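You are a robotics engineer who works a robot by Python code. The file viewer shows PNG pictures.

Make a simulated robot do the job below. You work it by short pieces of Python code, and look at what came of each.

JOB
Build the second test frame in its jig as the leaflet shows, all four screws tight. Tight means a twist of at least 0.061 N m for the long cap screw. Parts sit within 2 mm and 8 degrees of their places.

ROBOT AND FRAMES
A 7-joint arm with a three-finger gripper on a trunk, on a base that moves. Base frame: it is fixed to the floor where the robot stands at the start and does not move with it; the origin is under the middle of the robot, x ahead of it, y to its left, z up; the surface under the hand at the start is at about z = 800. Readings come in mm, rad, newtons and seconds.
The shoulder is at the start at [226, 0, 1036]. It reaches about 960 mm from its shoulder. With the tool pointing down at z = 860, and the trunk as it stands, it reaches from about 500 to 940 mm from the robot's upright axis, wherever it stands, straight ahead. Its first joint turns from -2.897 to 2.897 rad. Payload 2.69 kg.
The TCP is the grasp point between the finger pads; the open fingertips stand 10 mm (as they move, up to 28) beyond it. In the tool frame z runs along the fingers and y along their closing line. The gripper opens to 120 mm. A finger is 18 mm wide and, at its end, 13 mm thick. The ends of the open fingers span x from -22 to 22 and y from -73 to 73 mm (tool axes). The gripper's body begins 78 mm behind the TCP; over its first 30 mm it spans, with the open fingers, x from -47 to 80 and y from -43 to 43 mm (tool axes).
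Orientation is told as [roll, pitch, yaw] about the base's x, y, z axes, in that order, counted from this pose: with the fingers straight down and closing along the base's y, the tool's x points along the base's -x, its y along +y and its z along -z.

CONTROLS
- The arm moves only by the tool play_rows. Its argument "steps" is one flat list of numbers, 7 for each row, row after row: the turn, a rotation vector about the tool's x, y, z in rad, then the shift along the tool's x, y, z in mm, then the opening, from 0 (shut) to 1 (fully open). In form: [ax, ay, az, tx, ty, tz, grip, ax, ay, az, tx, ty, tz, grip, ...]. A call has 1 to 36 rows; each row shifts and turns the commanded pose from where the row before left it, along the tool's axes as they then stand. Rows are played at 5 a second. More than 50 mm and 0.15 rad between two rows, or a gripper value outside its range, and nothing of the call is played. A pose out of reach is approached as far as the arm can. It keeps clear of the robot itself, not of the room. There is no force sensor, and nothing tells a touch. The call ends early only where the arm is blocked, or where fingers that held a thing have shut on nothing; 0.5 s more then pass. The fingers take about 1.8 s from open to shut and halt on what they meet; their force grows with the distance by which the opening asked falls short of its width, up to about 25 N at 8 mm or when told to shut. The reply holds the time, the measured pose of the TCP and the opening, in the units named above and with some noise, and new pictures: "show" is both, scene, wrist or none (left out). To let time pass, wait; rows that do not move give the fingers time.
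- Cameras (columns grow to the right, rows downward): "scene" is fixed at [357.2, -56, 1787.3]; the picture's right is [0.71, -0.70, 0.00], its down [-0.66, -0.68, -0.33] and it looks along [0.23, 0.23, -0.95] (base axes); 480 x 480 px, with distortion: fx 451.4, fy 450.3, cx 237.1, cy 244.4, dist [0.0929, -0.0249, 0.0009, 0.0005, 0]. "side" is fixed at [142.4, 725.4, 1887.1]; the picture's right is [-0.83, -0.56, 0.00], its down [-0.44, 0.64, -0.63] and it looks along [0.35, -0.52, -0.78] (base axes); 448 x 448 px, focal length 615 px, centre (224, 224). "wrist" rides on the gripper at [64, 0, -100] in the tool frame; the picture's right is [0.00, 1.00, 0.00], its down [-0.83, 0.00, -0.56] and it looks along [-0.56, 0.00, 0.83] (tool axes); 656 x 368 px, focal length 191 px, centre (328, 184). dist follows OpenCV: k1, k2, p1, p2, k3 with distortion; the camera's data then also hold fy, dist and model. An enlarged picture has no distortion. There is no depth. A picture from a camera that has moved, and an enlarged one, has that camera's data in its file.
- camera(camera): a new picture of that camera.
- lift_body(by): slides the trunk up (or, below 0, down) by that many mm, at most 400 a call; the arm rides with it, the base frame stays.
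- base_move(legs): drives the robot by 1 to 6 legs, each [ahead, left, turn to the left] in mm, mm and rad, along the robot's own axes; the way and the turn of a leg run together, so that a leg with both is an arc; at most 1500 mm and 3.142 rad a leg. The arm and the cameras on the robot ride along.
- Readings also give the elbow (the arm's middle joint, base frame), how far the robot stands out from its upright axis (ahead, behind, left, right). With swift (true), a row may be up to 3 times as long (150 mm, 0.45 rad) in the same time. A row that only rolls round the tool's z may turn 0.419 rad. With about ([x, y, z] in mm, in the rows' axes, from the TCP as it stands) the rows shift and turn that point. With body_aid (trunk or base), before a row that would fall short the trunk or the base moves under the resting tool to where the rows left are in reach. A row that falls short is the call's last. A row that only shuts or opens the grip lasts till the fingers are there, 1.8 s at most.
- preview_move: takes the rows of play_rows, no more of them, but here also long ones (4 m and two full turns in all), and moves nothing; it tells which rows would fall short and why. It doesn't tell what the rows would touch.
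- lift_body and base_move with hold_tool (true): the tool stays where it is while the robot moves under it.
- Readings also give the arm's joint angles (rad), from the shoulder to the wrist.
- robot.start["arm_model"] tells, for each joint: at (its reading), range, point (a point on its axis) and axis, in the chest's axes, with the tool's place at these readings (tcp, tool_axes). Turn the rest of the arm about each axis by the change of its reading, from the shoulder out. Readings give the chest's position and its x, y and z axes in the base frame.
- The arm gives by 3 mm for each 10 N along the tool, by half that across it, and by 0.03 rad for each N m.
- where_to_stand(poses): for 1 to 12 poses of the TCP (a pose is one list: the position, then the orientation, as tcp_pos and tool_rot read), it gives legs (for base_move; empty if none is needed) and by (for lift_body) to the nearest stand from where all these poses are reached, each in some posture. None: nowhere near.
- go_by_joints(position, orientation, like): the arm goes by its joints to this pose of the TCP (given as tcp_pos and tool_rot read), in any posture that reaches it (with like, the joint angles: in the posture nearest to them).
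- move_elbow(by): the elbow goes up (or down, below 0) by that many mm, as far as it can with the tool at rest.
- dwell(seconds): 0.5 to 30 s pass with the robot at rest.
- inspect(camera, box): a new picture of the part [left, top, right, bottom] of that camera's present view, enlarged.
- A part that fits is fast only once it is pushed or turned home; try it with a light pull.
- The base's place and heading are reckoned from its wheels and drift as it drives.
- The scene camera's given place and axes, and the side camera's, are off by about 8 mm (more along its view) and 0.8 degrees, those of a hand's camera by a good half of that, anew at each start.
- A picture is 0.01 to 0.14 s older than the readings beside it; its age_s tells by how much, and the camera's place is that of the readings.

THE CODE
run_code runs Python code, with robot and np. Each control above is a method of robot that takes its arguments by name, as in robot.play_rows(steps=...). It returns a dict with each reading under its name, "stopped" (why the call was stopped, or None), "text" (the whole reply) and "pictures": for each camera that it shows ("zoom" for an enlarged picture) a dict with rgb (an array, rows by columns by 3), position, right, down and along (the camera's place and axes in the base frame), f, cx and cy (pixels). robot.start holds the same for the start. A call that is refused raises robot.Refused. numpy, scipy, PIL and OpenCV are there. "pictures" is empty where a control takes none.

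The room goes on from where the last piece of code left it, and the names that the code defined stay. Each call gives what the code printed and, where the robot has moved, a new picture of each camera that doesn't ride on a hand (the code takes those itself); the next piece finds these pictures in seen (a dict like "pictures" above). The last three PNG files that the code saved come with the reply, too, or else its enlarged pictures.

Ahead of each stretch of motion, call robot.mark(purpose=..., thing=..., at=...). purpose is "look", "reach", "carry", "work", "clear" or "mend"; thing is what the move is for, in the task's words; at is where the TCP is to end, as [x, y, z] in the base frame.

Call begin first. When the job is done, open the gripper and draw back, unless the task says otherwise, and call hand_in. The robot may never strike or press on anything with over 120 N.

Request:
begin()

```text
The code runs in /workdir/runs/start0.
t: 0.0
tcp_pos: [499.4, -159.0, 1098.1]
tool_rot: [0.0, 0.0, 0.0]
grip_width: 119.7
joint angles: [1.665, 1.92, -0.885, 2.047, -0.899, 1.951, -2.498]
elbow: [224.1, -332.2, 1176.4]
trunk travel left (down, up): [-613.0, 0.0]
robot x, y, heading: [-0.4, 3.1, -0.003]
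stands out: [550.0, 306.0, 306.0, 408.0]
chest position: [125.3, -0.2, 1035.6]
chest axes: [[1.0, 0.0, 0.0], [0.0, 1.0, 0.0], [0.0, 0.0, 1.0]]
at 0 s; pictures: scene, side
```

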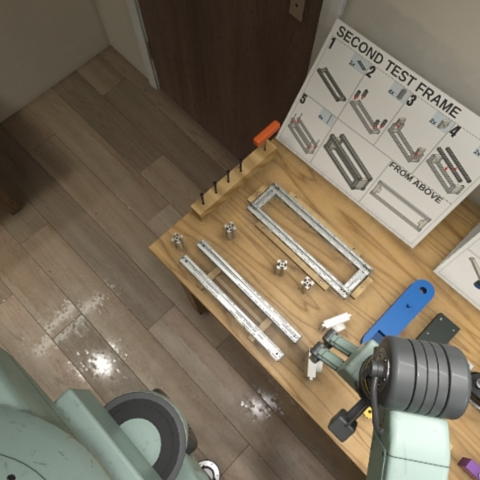

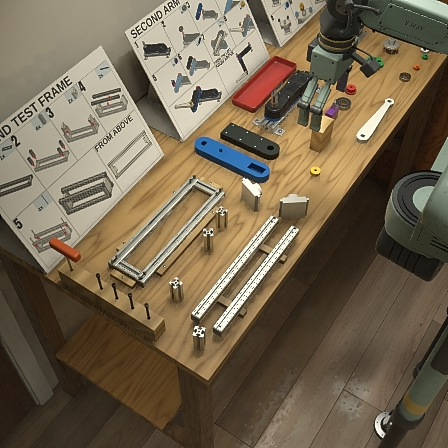

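```python
print(robot.start.keys())
print(robot.start['text'])
print(robot.start['arm_model'])
from PIL import Image
def save(p,name):
    Image.fromarray(p['rgb']).save(name)
r=robot.inspect(camera='scene',box=[270,10,480,250])
print(r['text']); p=r['pictures']['zoom']; print(p['rgb'].shape,{k:v for k,v in p.items() if k!='rgb'})
save(p,'a.png')
r=robot.inspect(camera='scene',box=[150,110,390,370]); save(r['pictures']['zoom'],'b.png')
r=robot.inspect(camera='side',box=[30,150,330,390]); save(r['pictures']['zoom'],'c.png')
```

```text
dict_keys(['stopped', 'text', 't', 'tcp_pos', 'tool_rot', 'grip_width', 'joint angles', 'elbow', 'trunk travel left (down, up)', 'robot x, y, heading', 'stands out', 'chest position', 'chest axes', 'pictures', 'arm_model'])
t: 0.0
tcp_pos: [499.4, -159.0, 1098.1]
tool_rot: [0.0, 0.0, 0.0]
grip_width: 119.7
joint angles: [1.665, 1.92, -0.885, 2.047, -0.899, 1.951, -2.498]
elbow: [224.1, -332.2, 1176.4]
trunk travel left (down, up): [-613.0, 0.0]
robot x, y, heading: [-0.4, 3.1, -0.003]
stands out: [550.0, 306.0, 306.0, 408.0]
chest position: [125.3, -0.2, 1035.6]
chest axes: [[1.0, 0.0, 0.0], [0.0, 1.0, 0.0], [0.0, 0.0, 1.0]]
{'at': [1.66574, 1.92004, -0.88401, 2.04797, -0.89884, 1.9518, -2.49826], 'range': [[-2.86234, 2.86234], [-1.15192, 2.16421], [-2.56563, 2.56563], [0.03491, 2.56563], [-2.86234, 2.86234], [-2.00713, 2.00713], [-3.00197, 3.00197]], 'point': [[100.0, 0.0, 100.0], [100.0, 0.0, 0.0], [90.4, -101.0, 37.0], [95.8, -331.7, 144.2], [191.4, -294.6, 207.4], [373.3, -158.5, 298.5], [373.3, -158.4, 228.5]], 'axis': [[0.0, 0.0, -1.0], [-0.9955, 0.0949, 0.0], [-0.0891, -0.9354, 0.3421], [-0.6061, 0.3235, 0.7266], [0.743, 0.5563, 0.3721], [-0.5994, 0.8004, 0.0003], [0.0, 0.0003, -1.0]], 'slides': [False, False, False, False, False, False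, False], 'tcp': [373.3, -158.4, 63.1], 'tool_axes': [[-1.0, 0.0006, 0.0], [0.0006, 1.0, 0.0003], [0.0, 0.0003, -1.0]]}
2.04 times; it has an f, cx and cy of its own
(480, 480, 3) {'position': array([ 357.2,  -56. , 1787.3]), 'right': array([ 0.715 , -0.6991,  0.    ]), 'down': array([-0.6608, -0.6758, -0.3265]), 'along': array([ 0.2283,  0.2335, -0.9452]), 'f': 919.5, 'cx': -9.7, 'cy': 468.5, 'age_s': 0.061}
at 0 s; pictures: a.png, b.png, c.png
```

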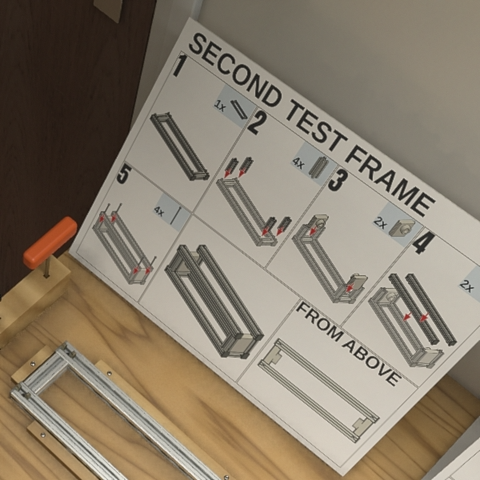

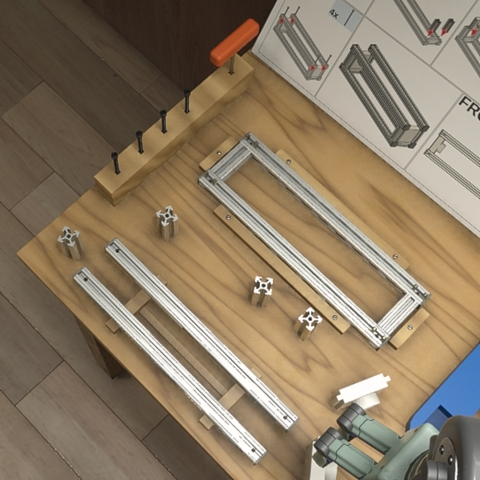

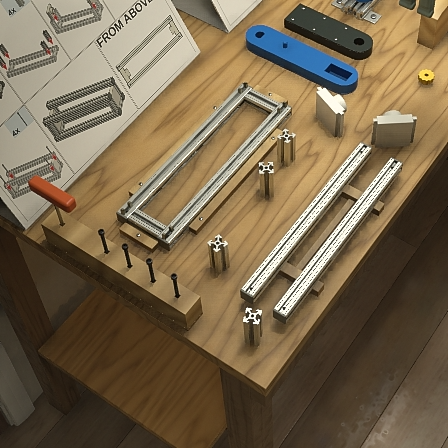

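```python
import cv2
def zoom(cam,box):
    return robot.inspect(camera=cam,box=box)['pictures']['zoom']
def mosaic(ps,name,cols=2,scale=1):
    ims=[p['rgb'] if isinstance(p,dict) else p for p in ps]
    h=max(i.shape[0] for i in ims); w=max(i.shape[1] for i in ims)
    rows=(len(ims)+cols-1)//cols
    M=np.zeros((rows*h,cols*w,3),np.uint8)
    for k,i in enumerate(ims):
        M[(k//cols)*h:(k//cols)*h+i.shape[0],(k%cols)*w:(k%cols)*w+i.shape[1]]=i
    if scale!=1: M=cv2.resize(M,None,fx=scale,fy=scale,interpolation=cv2.INTER_CUBIC)
    Image.fromarray(M).save(name)
def zc(cam,u,v,s): return zoom(cam,[u-s/2,v-s/2,u+s/2,v+s/2])
mosaic([zc('scene',338,75,70),zc('scene',372,105,70),zc('scene',412,135,70),zc('scene',445,168,70)],'a.png',scale=1.3)
mosaic([zc('scene',308,128,70),zc('scene',348,162,76),zc('scene',402,200,76),zc('side',110,100,74)],'b.png',scale=1.3)
mosaic([zc('side',50,155,70),zc('side',80,125,70),zc('side',85,190,70),zc('side',128,155,70)],'c.png',scale=1.3)
```

```text
at 0 s; pictures: a.png, b.png, c.png
```

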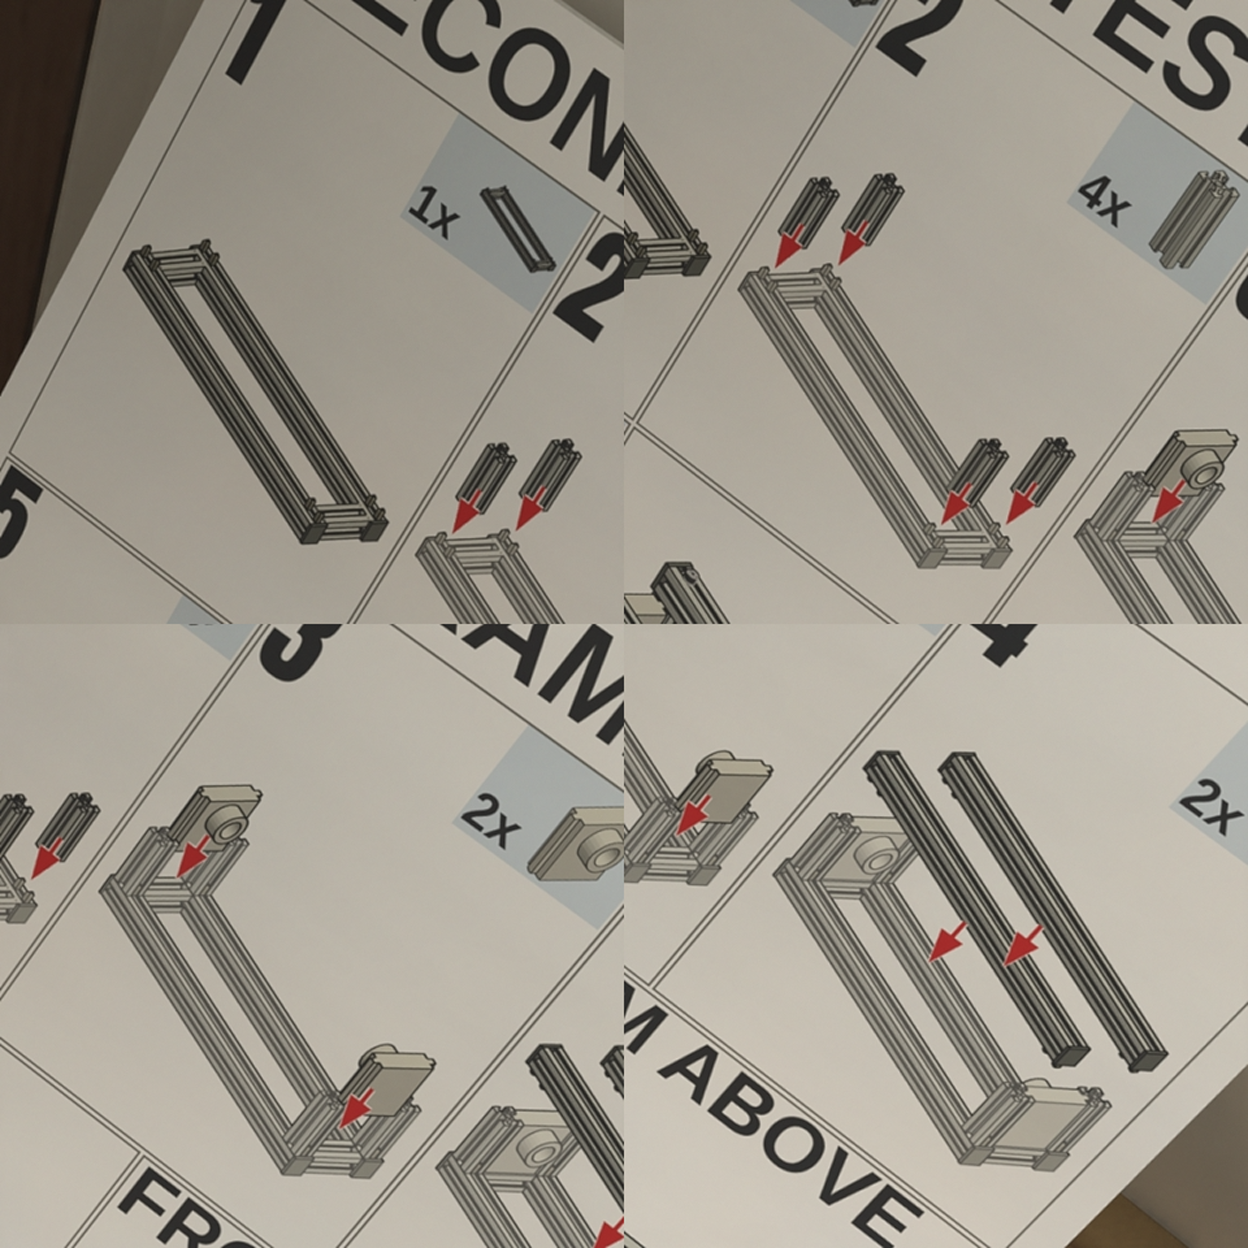

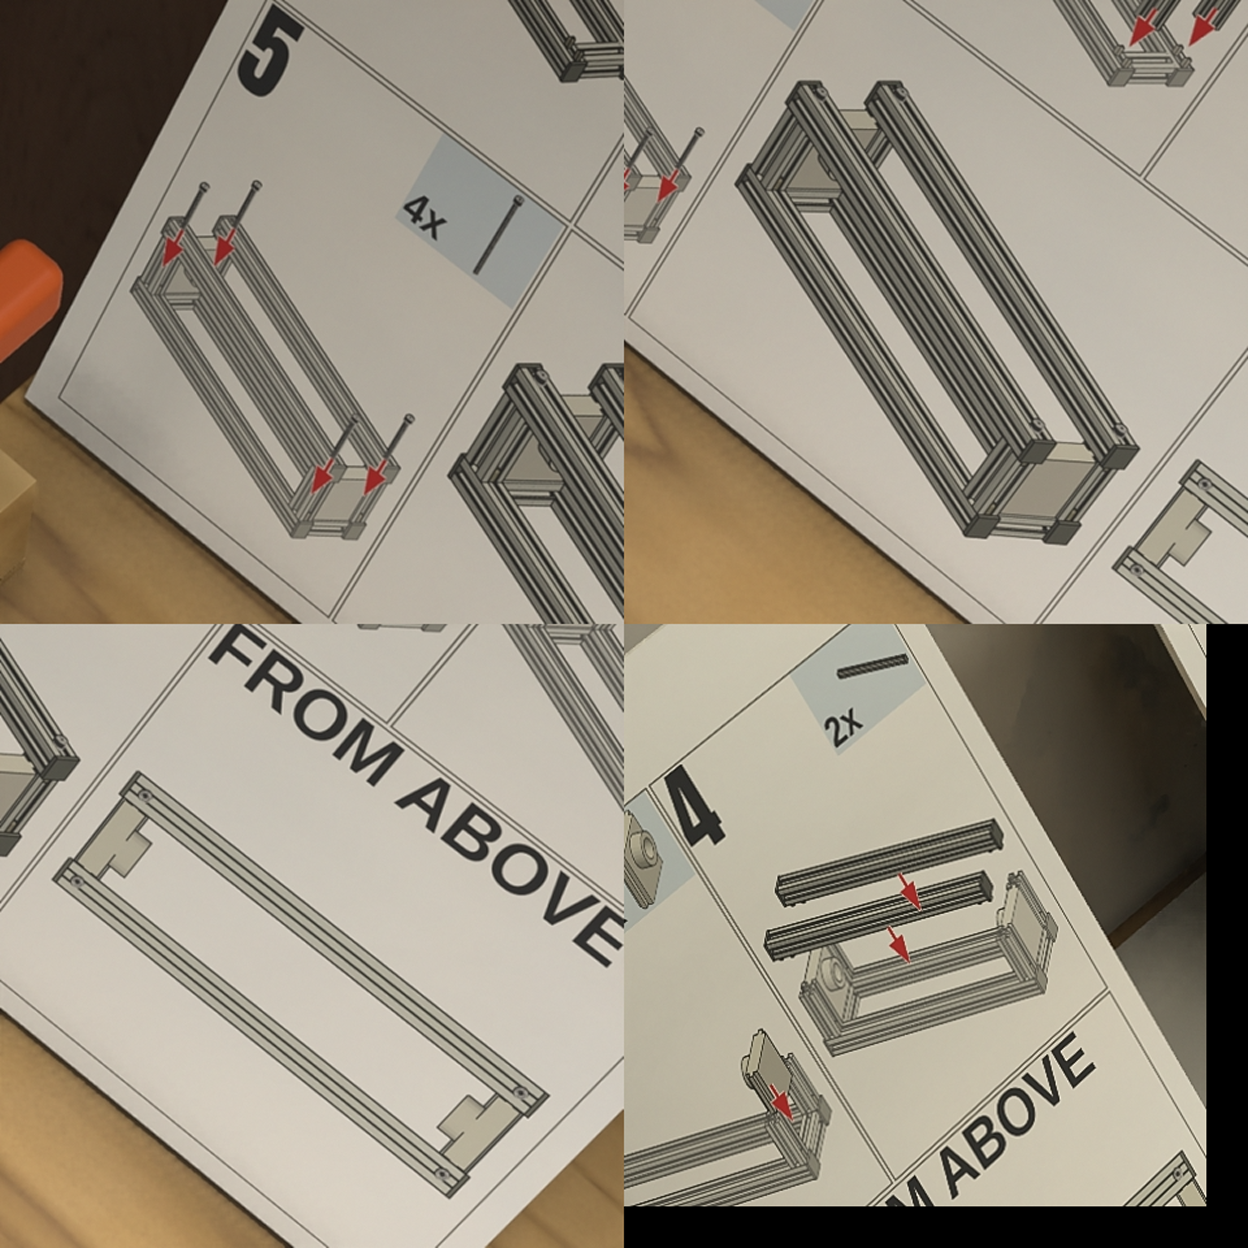

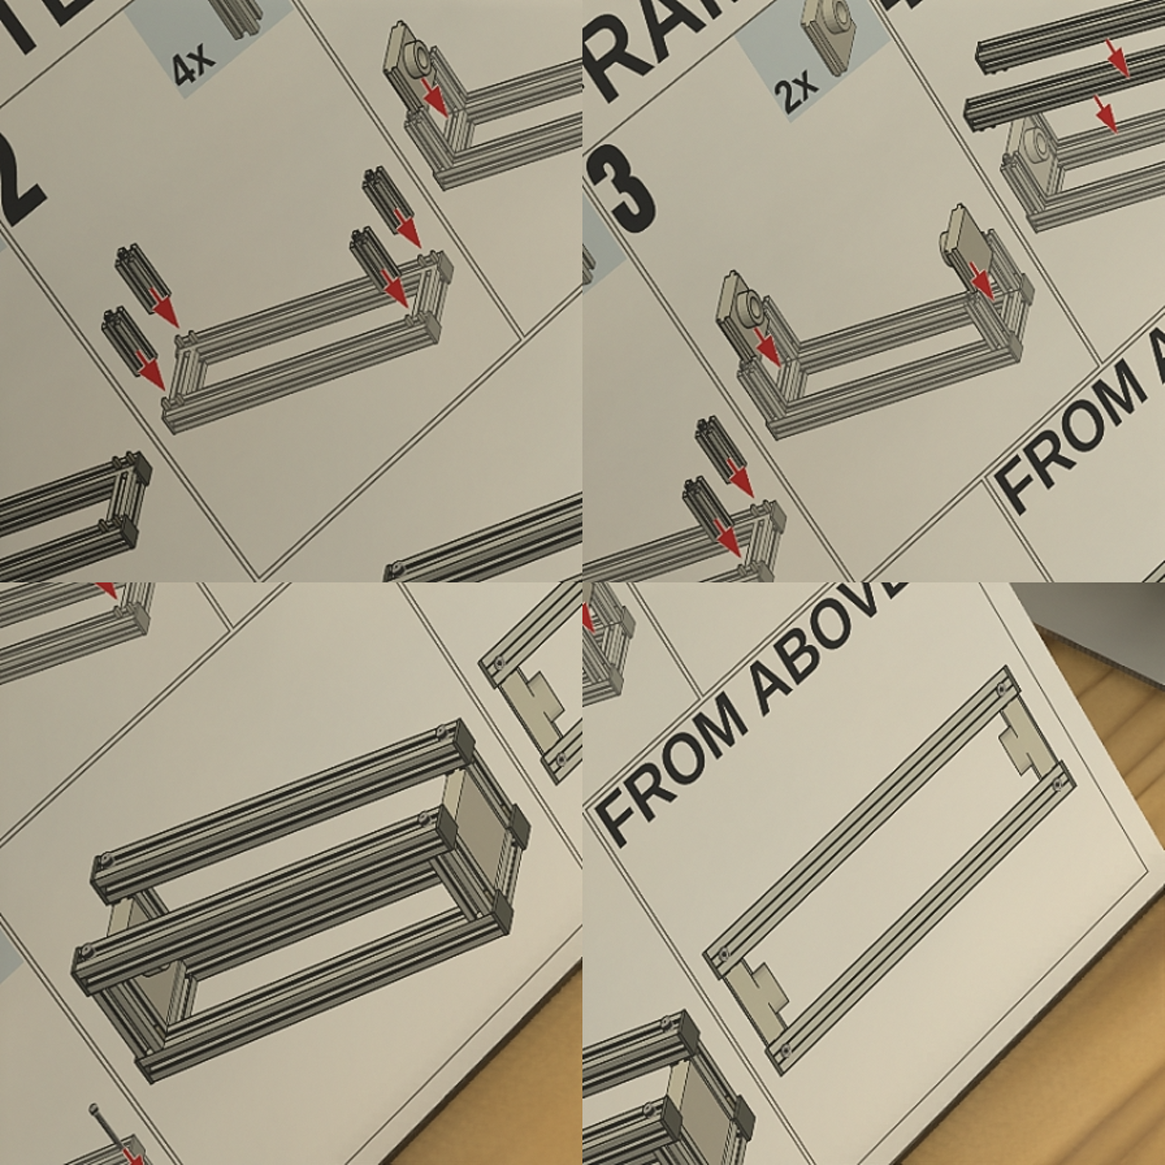

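```python
Z={}
Z['s1']=zc('scene',265,200,60);Z['s2']=zc('scene',355,283,60);Z['s3']=zc('scene',295,276,60);Z['s4']=zc('scene',330,340,80)
mosaic([Z[k] for k in ['s1','s2','s3','s4']],'a.png',scale=1.3)
Z['d1']=zc('side',128,270,60);Z['d2']=zc('side',208,195,60);Z['d3']=zc('side',272,202,80);Z['d4']=zc('side',205,325,60)
mosaic([Z[k] for k in ['d1','d2','d3','d4']],'b.png',scale=1.3)
Z['s5']=zc('scene',260,145,70);Z['s6']=zc('scene',218,187,70);Z['d5']=zc('side',75,262,70);Z['d6']=zc('side',125,302,74)
mosaic([Z[k] for k in ['s5','s6','d5','d6']],'c.png',scale=1.3)
```

```text
at 0 s; pictures: a.png, b.png, c.png
```

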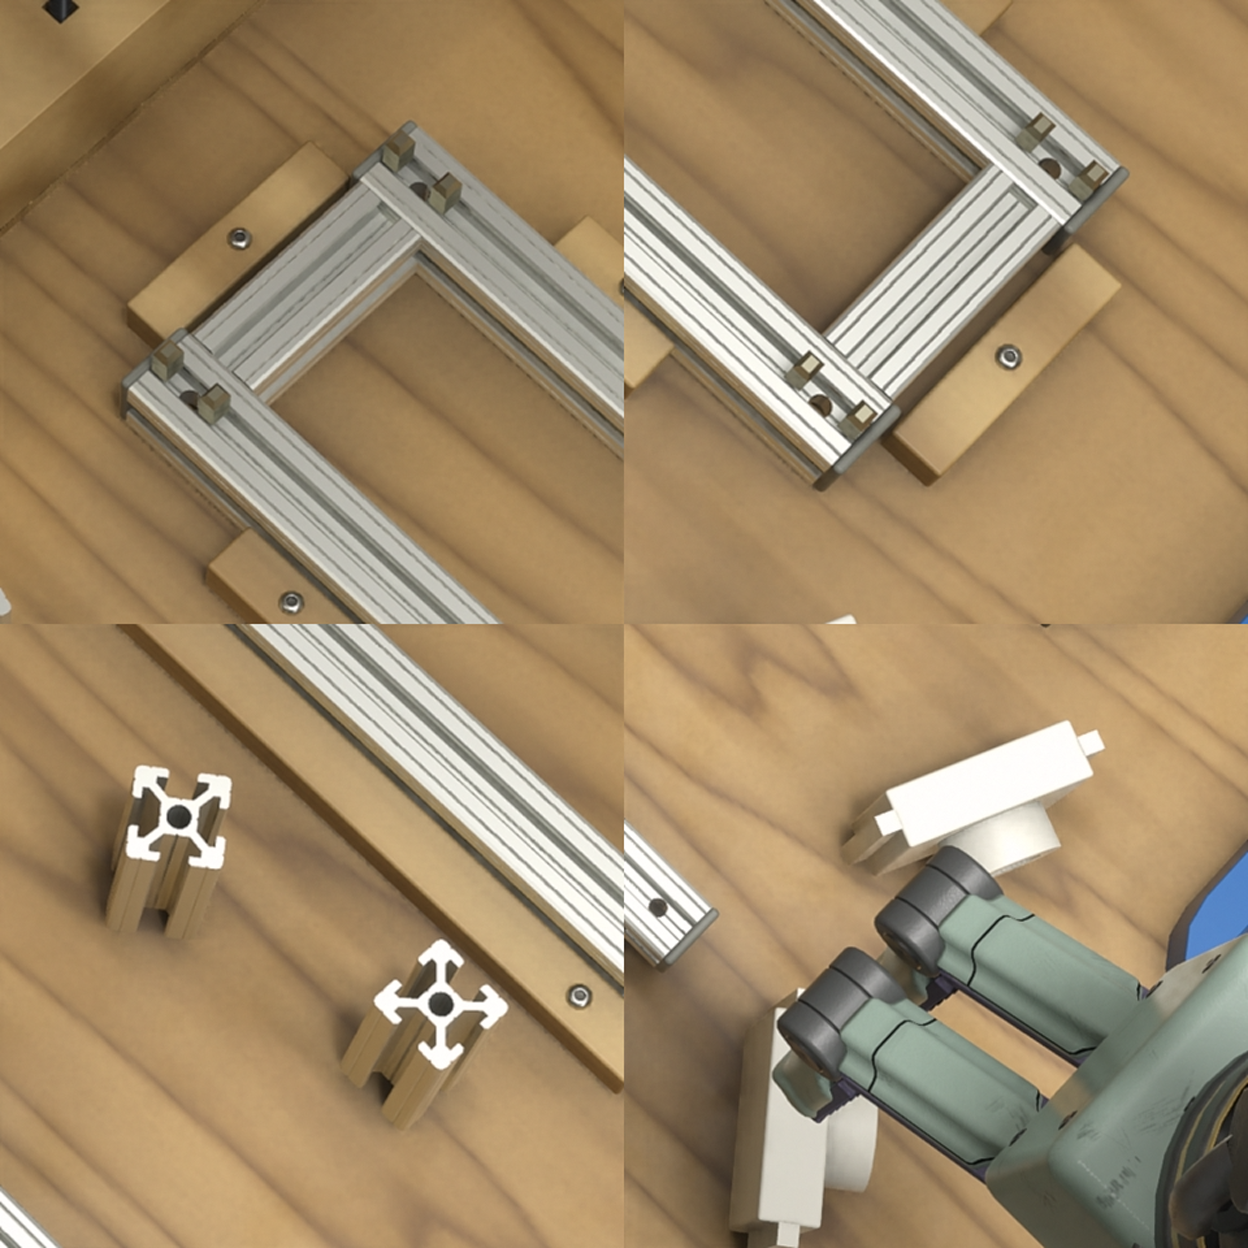

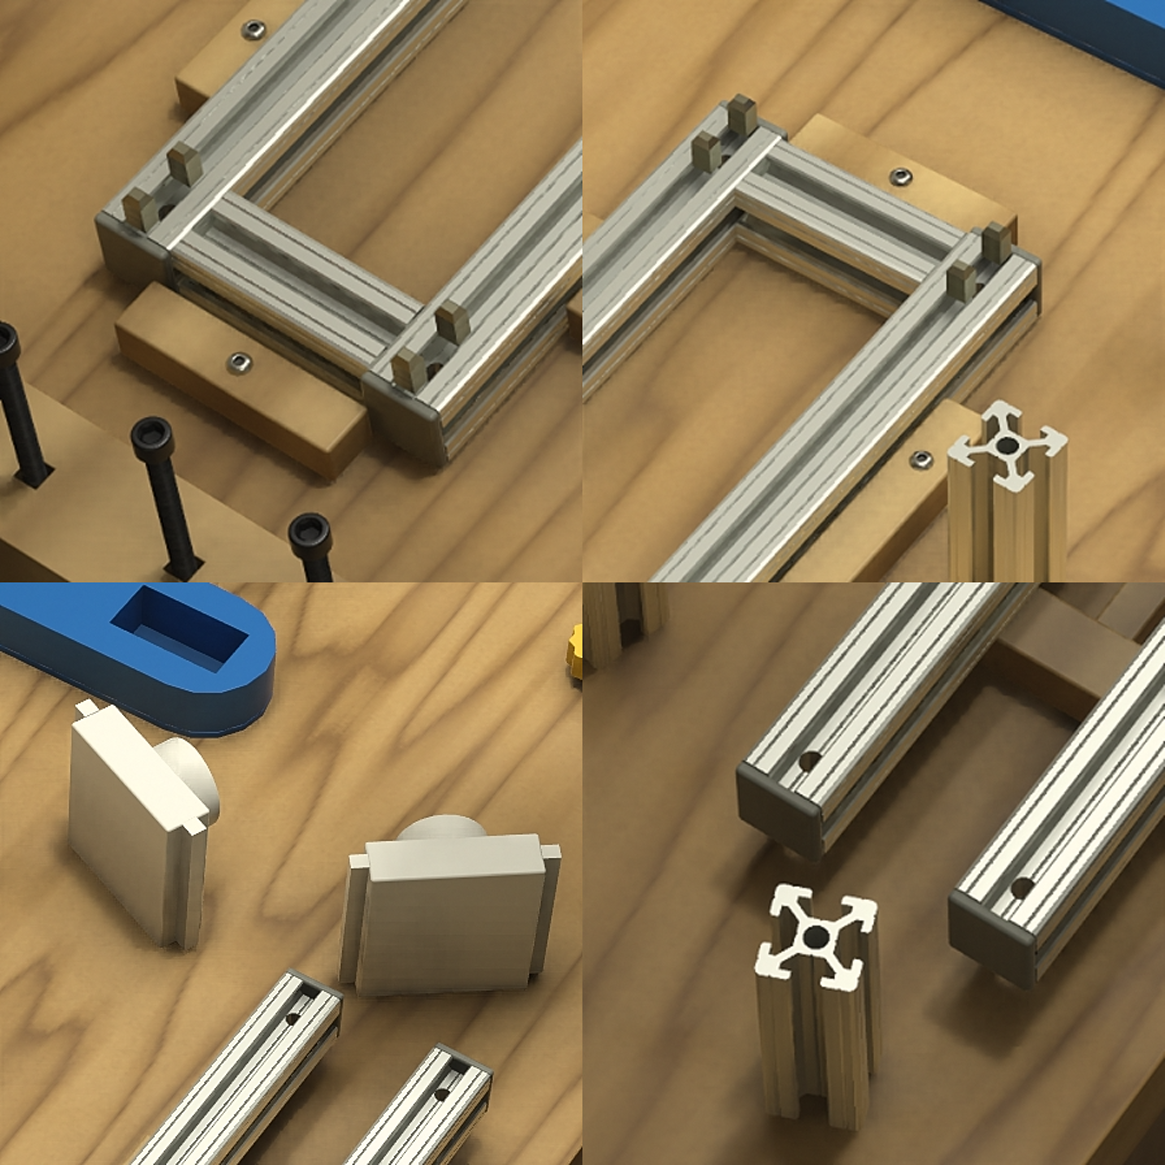

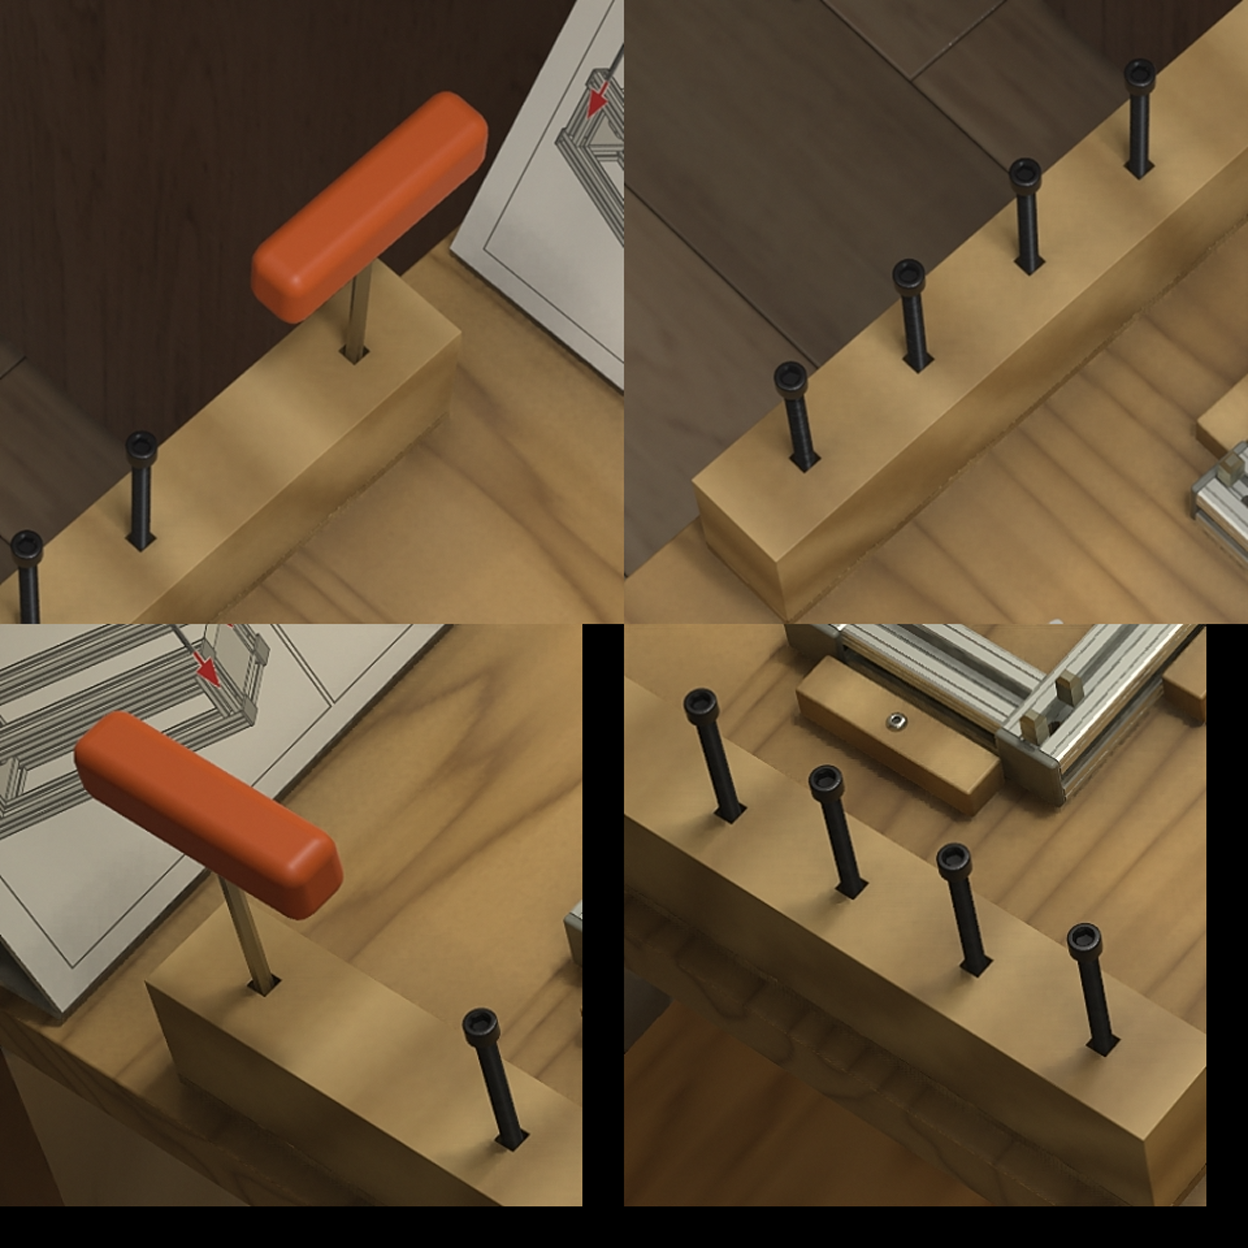

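```python
from scipy.spatial.transform import Rotation as Rot
from scipy.optimize import least_squares
np.set_printoptions(precision=3,suppress=True,linewidth=150)
def camR(p): 
    M=np.array([p['right'],p['down'],p['along']]).T
    U,_,Vt=np.linalg.svd(M); return U@Vt
def ray0(p,u,v):
    d=camR(p)@np.array([(u-p['cx'])/p['f'],(v-p['cy'])/p['f'],1]); return np.array(p['position']),d/np.linalg.norm(d)
def tri(rays):
    A=np.zeros((3,3));b=np.zeros(3)
    for o,d in rays:
        M=np.eye(3)-np.outer(d,d);A+=M;b+=M@o
    X=np.linalg.solve(A,b)
    return X,[round(float(np.linalg.norm(np.cross(X-o,d))),2) for o,d in rays]
def S(k,x,y): 
    t=624 if k[0]=='s' else 582.4
    if k in('d5','d6'): t=624
    return ray0(Z[k],(x%t)/1.3,(y%t)/1.3)
C={'jigL':(('s1',240,238),('d1',239,362)),'jigR':(('s2',1010,356),('d2',901,176)),'jigNR':(('s3',580,996),('d2',921,460)),
'post4':(('s3',441,1004),('d2',1008,445)),'rail':(('s4',658,907),('d3',292,1019)),
'sc1':(('s6',791,376),('d6',1084,937)),'sc2':(('s6',908,273),('d6',953,857)),'sc3':(('s6',1025,172),('d6',826,779)),'sc4':(('s6',1140,72),('d6',700,702)),
'keyhole':(('s5',354,352),('d5',264,985)),'h1':(('s6',805,460),('d6',1103,1043)),'pan':(('s4',1069,721),('d3',72,725))}
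for k,(a,b) in C.items(): print(k,*tri([S(*a),S(*b)]))
for k in Z: print(k,Z[k]['f'],Z[k]['cx'],Z[k]['cy'])
r=robot.camera(camera='wrist'); print(r['text']); p=r['pictures']['wrist']; print({k:v for k,v in p.items() if k!='rgb'})
mosaic([p],'a.png',1,2)
```

```text
jigL [723.396 244.422 810.935] [3.76, 3.76]
jigR [722.47  -77.519 814.376] [4.0, 4.0]
jigNR [667.351  -6.782 813.48 ] [3.81, 3.81]
post4 [631.415   9.585 859.013] [3.67, 3.67]
rail [535.166 -46.438 830.719] [3.46, 3.46]
sc1 [602.696 303.007 891.992] [3.28, 3.28]
sc2 [642.603 303.364 892.154] [3.53, 3.53]
sc3 [682.804 303.435 891.833] [3.55, 3.55]
sc4 [723.332 303.653 891.66 ] [3.74, 3.74]
keyhole [804.065 304.07  841.554] [3.96, 3.96]
h1 [602.719 303.034 842.332] [3.42, 3.42]
pan [643.434 -89.124 857.592] [3.83, 3.83]
s1 3610.6 17.2 595.3
s2 3620.2 -697.6 -68.2
s3 3610.6 -221.5 -12.9
s4 2731.7 -316.7 -334.2
d1 4595.2 940.8 -119.5
d2 4595.2 343.5 440.5
d3 3446.4 -44.8 347.2
d4 4595.2 365.9 -530.1
s5 3104.9 83.1 921.3
s6 3101.3 370.9 634.1
d5 3938.8 1177.6 -19.2
d6 3725.9 823.4 -248.2
taken
{'position': array([ 434.9, -158.2, 1200. ]), 'right': array([-0.005,  1.   , -0.001]), 'down': array([0.831, 0.004, 0.556]), 'along': array([ 0.556,  0.002, -0.831]), 'f': 191.2, 'cx': 328.0, 'cy': 184.0, 'age_s': 0.044}
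at 0 s; pictures: a.png
```

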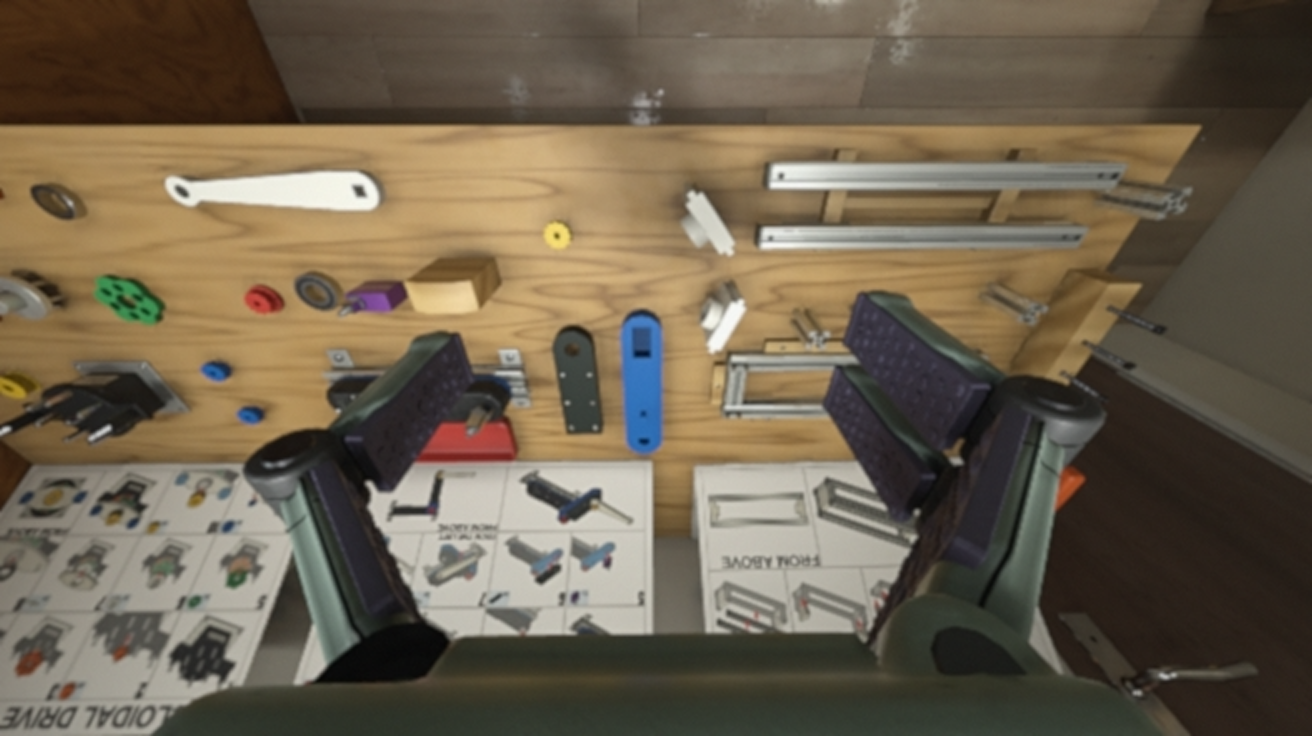

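```python
W0={}
W0['a']=zoom('wrist',[120,140,260,280]);W0['b']=zoom('wrist',[395,135,535,275])
print(W0['a']['rgb'].shape,W0['a']['f'])
mosaic([W0['a'],W0['b']],'a.png',1,1.8)
Z['g1']=zc('side',325,100,74);Z['g2']=zc('side',330,50,100)
Z['g3']=zc('scene',335,360,80);Z['g4']=zc('scene',365,400,100)
mosaic([Z[k] for k in ['g1','g2','g3','g4']],'b.png',scale=1.3)
```

```text
(368, 656, 3) 502.6
at 0 s; pictures: a.png, b.png
```

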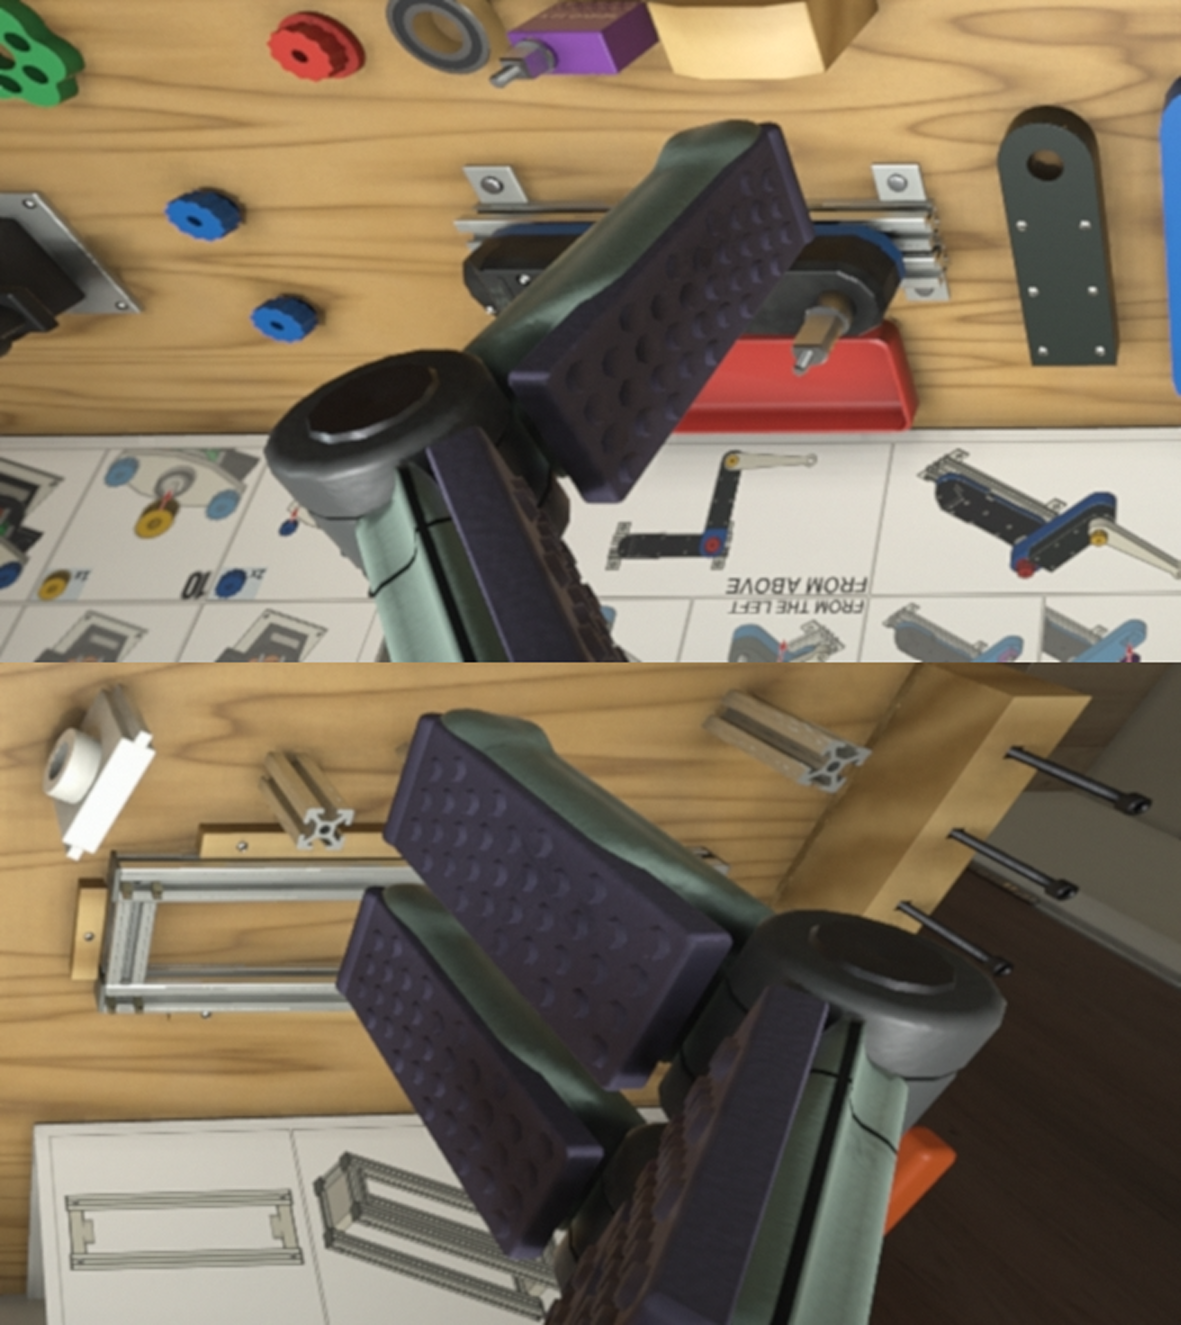

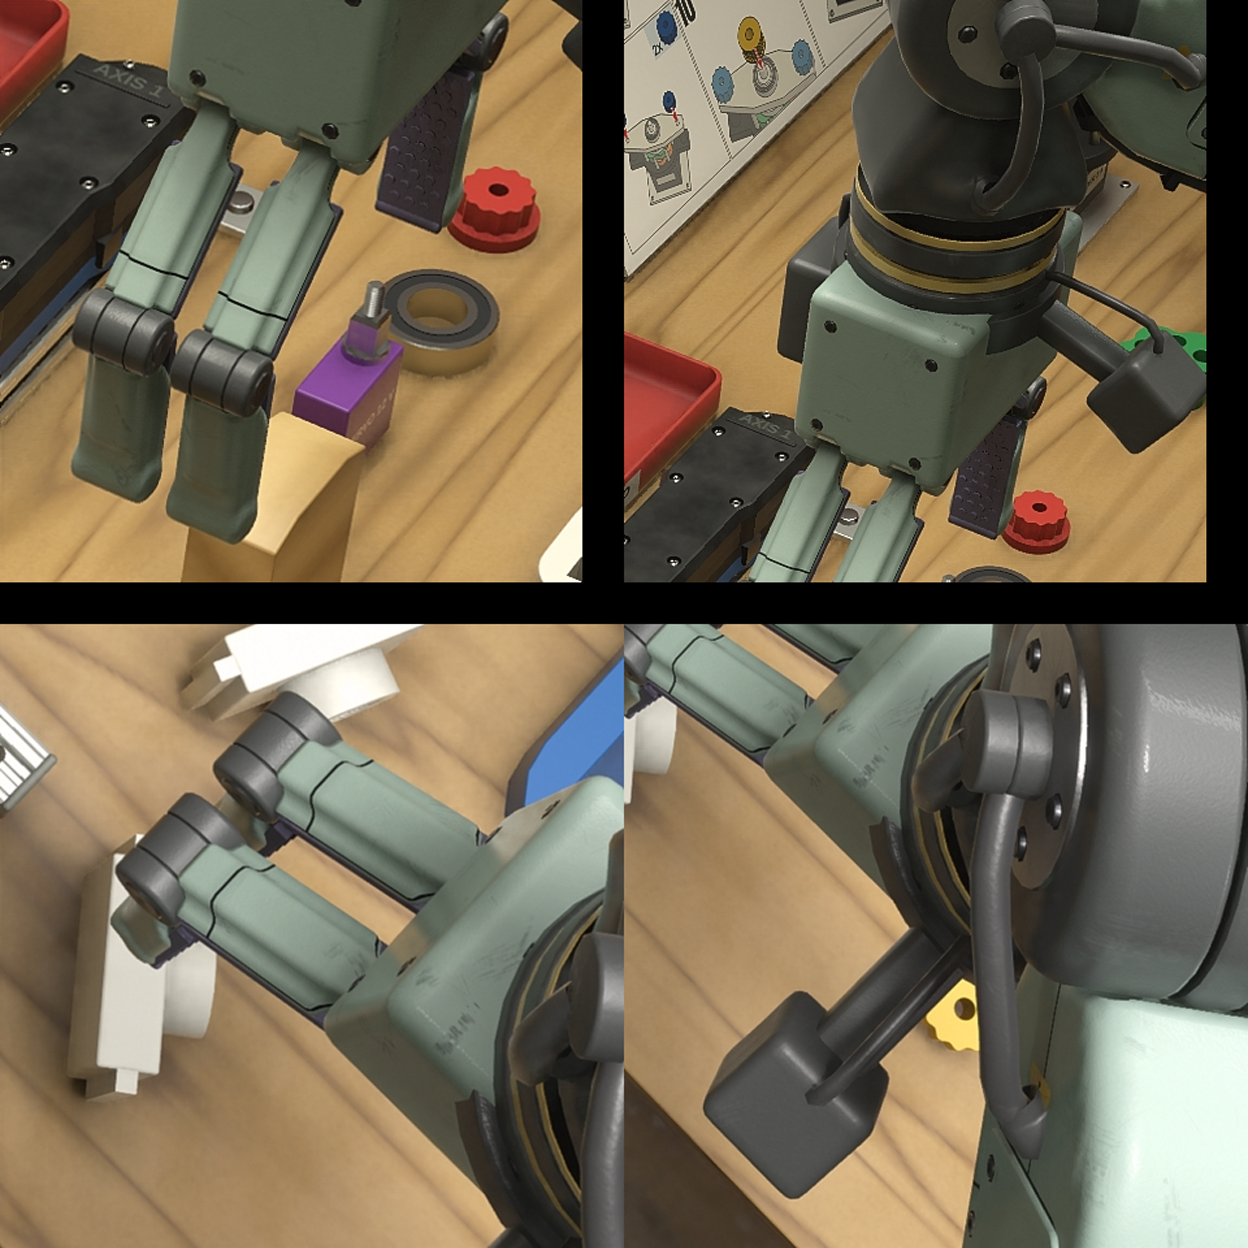

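```python
import time
t0=time.time()
ps=[robot.camera(camera='wrist') for i in range(12)]
print(ps[0].keys())
P=np.array([p['pictures']['wrist']['position'] for p in ps]);print(P.mean(0),P.std(0))
A=np.array([p['pictures']['wrist']['along'] for p in ps]);print(A.mean(0),A.std(0)*1000)
print(repr(ps[0]['pictures']['wrist']['along'].tolist()),time.time()-t0)
for k,v in robot.start['pictures'].items(): print(k,{a:b for a,b in v.items() if a!='rgb'})
mosaic([zc('scene',346,291,20),zc('scene',254,206,20),zc('side',143,276,20),zc('side',219,192,20)],'a.png',scale=1.3)
```

```text
dict_keys(['stopped', 'text', 'taken', 'pictures'])
[ 434.9 -158.2 1200. ] [0. 0. 0.]
[ 0.556  0.002 -0.831] [0. 0. 0.]
[0.5564, 0.0017, -0.8309] 4.306582927703857
scene {'position': array([ 357.2,  -56. , 1787.3]), 'right': array([ 0.715, -0.699,  0.   ]), 'down': array([-0.661, -0.676, -0.327]), 'along': array([ 0.228,  0.234, -0.945]), 'f': 451.4, 'cx': 237.1, 'cy': 244.4, 'fy': 450.3, 'dist': array([ 0.093, -0.025,  0.001,  0.001,  0.   ]), 'model': 'radial', 'age_s': 0.061}
wrist {'position': array([ 434.9, -158.2, 1200. ]), 'right': array([-0.005,  1.   , -0.001]), 'down': array([0.831, 0.004, 0.556]), 'along': array([ 0.556,  0.002, -0.831]), 'f': 191.2, 'cx': 328.0, 'cy': 184.0, 'age_s': 0.044}
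side {'position': array([ 142.4,  725.4, 1887.1]), 'right': array([-0.827, -0.563,  0.   ]), 'down': array([-0.437,  0.643, -0.629]), 'along': array([ 0.354, -0.52 , -0.777]), 'f': 615.4, 'cx': 224.0, 'cy': 224.0, 'age_s': 0.062}
at 0 s; pictures: a.png
```

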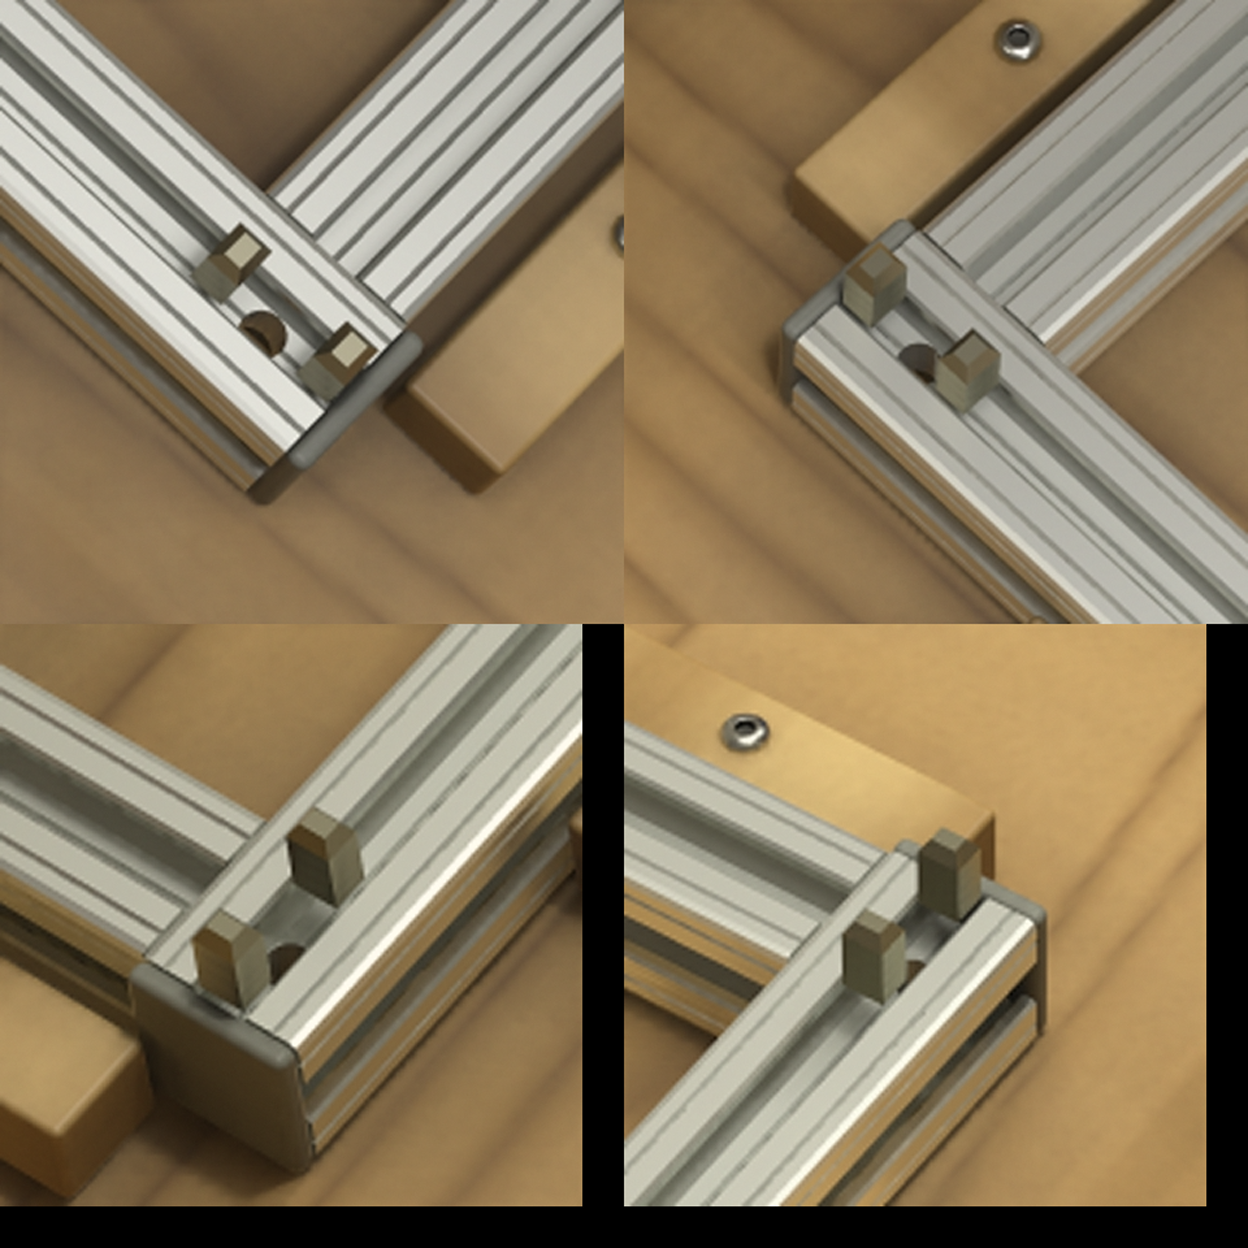

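```python
CAM0={k:(camR(v),np.array(v['position'],float)) for k,v in robot.start['pictures'].items() if k!='wrist'}
INTR={k:v for k,v in robot.start['pictures'].items()}
CAM=dict(CAM0)
def nxy(p,u,v): return np.array([(u-p['cx'])/p['f'],(v-p['cy'])/p['f']])
def pix_of_n(cam,n):
    I=INTR[cam];x,y=n
    if 'dist' in I:
        k1,k2,p1,p2,k3=I['dist'];r2=x*x+y*y;s=1+k1*r2+k2*r2*r2
        x,y=x*s+2*p1*x*y+p2*(r2+2*x*x),y*s+p1*(r2+2*y*y)+2*p2*x*y
    return I['cx']+I['f']*x,I['cy']+I.get('fy',I['f'])*y
def proj(pose,X):
    q=(np.asarray(X,float)-pose[1])@pose[0]; return q[...,:2]/q[...,2:3]
def stitch(cam,box,zoomf=6,step=None):
    """hi-res pinhole picture of a region"""
    I=INTR[cam];H,W=I['rgb'].shape[:2];w=W/zoomf;h=H/zoomf
    nx=max(1,int(np.ceil((box[2]-box[0]-w)/(w*0.88)))+1);ny=max(1,int(np.ceil((box[3]-box[1]-h)/(h*0.88)))+1)
    tiles=[]
    for x in np.linspace(box[0],box[2]-w,nx):
        for y in np.linspace(box[1],box[3]-h,ny):
            tiles.append(zoom(cam,[float(x),float(y),float(x+w),float(y+h)]))
    f=I['f']*zoomf
    lo=np.min([nxy(t,0,0) for t in tiles],0);hi=np.max([nxy(t,W,H) for t in tiles],0)
    sz=np.ceil((hi-lo)*f).astype(int);cx,cy=-lo*f
    acc=np.zeros((sz[1],sz[0],3),np.float32);ws=np.zeros((sz[1],sz[0]),np.float32)
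    wx=np.minimum(np.arange(W),np.arange(W)[::-1]);wy=np.minimum(np.arange(H),np.arange(H)[::-1]);wt=np.outer(np.clip(wy-1,0,40),np.clip(wx-1,0,40)).astype(np.float32)
    for t in tiles:
        s=f/t['f'];M=np.array([[s,0,(cx-.5)-s*(t['cx']-.5)],[0,s,(cy-.5)-s*(t['cy']-.5)]])
        w_=cv2.warpAffine(wt,M,tuple(map(int,sz)));acc+=cv2.warpAffine(t['rgb'].astype(np.float32),M,tuple(map(int,sz)),flags=cv2.INTER_CUBIC,borderMode=cv2.BORDER_REPLICATE)*w_[...,None];ws+=w_
    out=dict(tiles[0]);out.update(rgb=np.clip(acc/np.maximum(ws,1e-6)[...,None],0,255).astype(np.uint8),f=f,cx=cx,cy=cy,cam=cam)
    return out
t0=time.time()
H0={'scene':stitch('scene',[145,110,440,400]),'side':stitch('side',[35,20,370,385])}
print(time.time()-t0,[h['rgb'].shape for h in H0.values()])
H0['wrist']=stitch('wrist',[250,50,620,225],5)
print(time.time()-t0)
OBS={}
for k,(a,b) in C.items():
    OBS[k]={}
    for (kk,x,y),c in((a,'scene'),(b,'side')):
        t=624 if kk[0]=='s' or kk in('d5','d6') else 582.4
        OBS[k][c]=nxy(Z[kk],(x%t)/1.3,(y%t)/1.3)
def rayn(pose,n):
    d=pose[0]@np.array([n[0],n[1],1]);return pose[1],d/np.linalg.norm(d)
def pert(pose,x): return (Rot.from_rotvec(x[:3]).as_matrix()@pose[0],pose[1]+x[3:6])
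def res(x,ret=False):
    cams={'scene':pert(CAM0['scene'],x[:6]),'side':pert(CAM0['side'],x[6:12])}
    r=list(x/np.array([.01]*3+[6]*3+[.01]*3+[6]*3));X={}
    for k,o in OBS.items():
        X[k]=tri([rayn(cams[c],n) for c,n in o.items()])[0]
        for c,n in o.items(): r+=list((proj(cams[c],X[k])-n)/0.0002)
    r+=[(X['jigL'][2]-X['jigR'][2])/.3,(X['jigNR'][2]-X['jigR'][2])/.3,(X['h1'][2]-X['keyhole'][2])/.3]
    if ret: return cams,X
    return r
s=least_squares(res,np.zeros(12),x_scale=[.01]*3+[6]*3+[.01]*3+[6]*3);print(s.x,s.cost)
CAM,X=res(s.x,True)
for k in X:print(k,X[k])
def ortho(p,pose,c,half,res=0.1):
    """top view, up=+x, left=+y"""
    hx,hy=(half,half) if np.isscalar(half) else half
    xs=c[0]+hx-(np.arange(int(round(2*hx/res)))+.5)*res;ys=c[1]+hy-(np.arange(int(round(2*hy/res)))+.5)*res
    G=np.stack([np.repeat(xs[:,None],len(ys),1),np.repeat(ys[None],len(xs),0),np.full((len(xs),len(ys)),c[2])],-1)
    n=proj(pose,G)
    return cv2.remap(p['rgb'],(n[...,0]*p['f']+p['cx']-.5).astype(np.float32),(n[...,1]*p['f']+p['cy']-.5).astype(np.float32),cv2.INTER_CUBIC)
mosaic([ortho(H0['scene'],CAM['scene'],[650,90,830],(220,260),.4)],'a.png',1)
mosaic([ortho(H0['side'],CAM['side'],[650,90,830],(220,260),.4)],'b.png',1)
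save(H0['wrist'],'c.png')
```

```text
35.33785152435303 [(1733, 1754, 3), (2190, 2010, 3)]
42.19467329978943
[ 0.    -0.004 -0.     0.678  0.112  0.919  0.004  0.001 -0.001 -0.676 -0.11  -0.921] 1.3397863959996543
jigL [727.646 246.685 803.483]
jigR [727.638 -78.217 803.434]
jigNR [671.831  -6.613 803.175]
post4 [635.394   9.947 849.382]
rail [538.563 -46.678 819.548]
sc1 [605.804 305.624 885.651]
sc2 [645.939 305.926 885.941]
sc3 [686.361 305.941 885.752]
sc4 [727.105 306.103 885.714]
keyhole [808.502 306.518 835.275]
h1 [606.023 305.747 835.364]
pan [647.838 -89.967 846.676]
at 0 s; pictures: a.png, b.png, c.png
```

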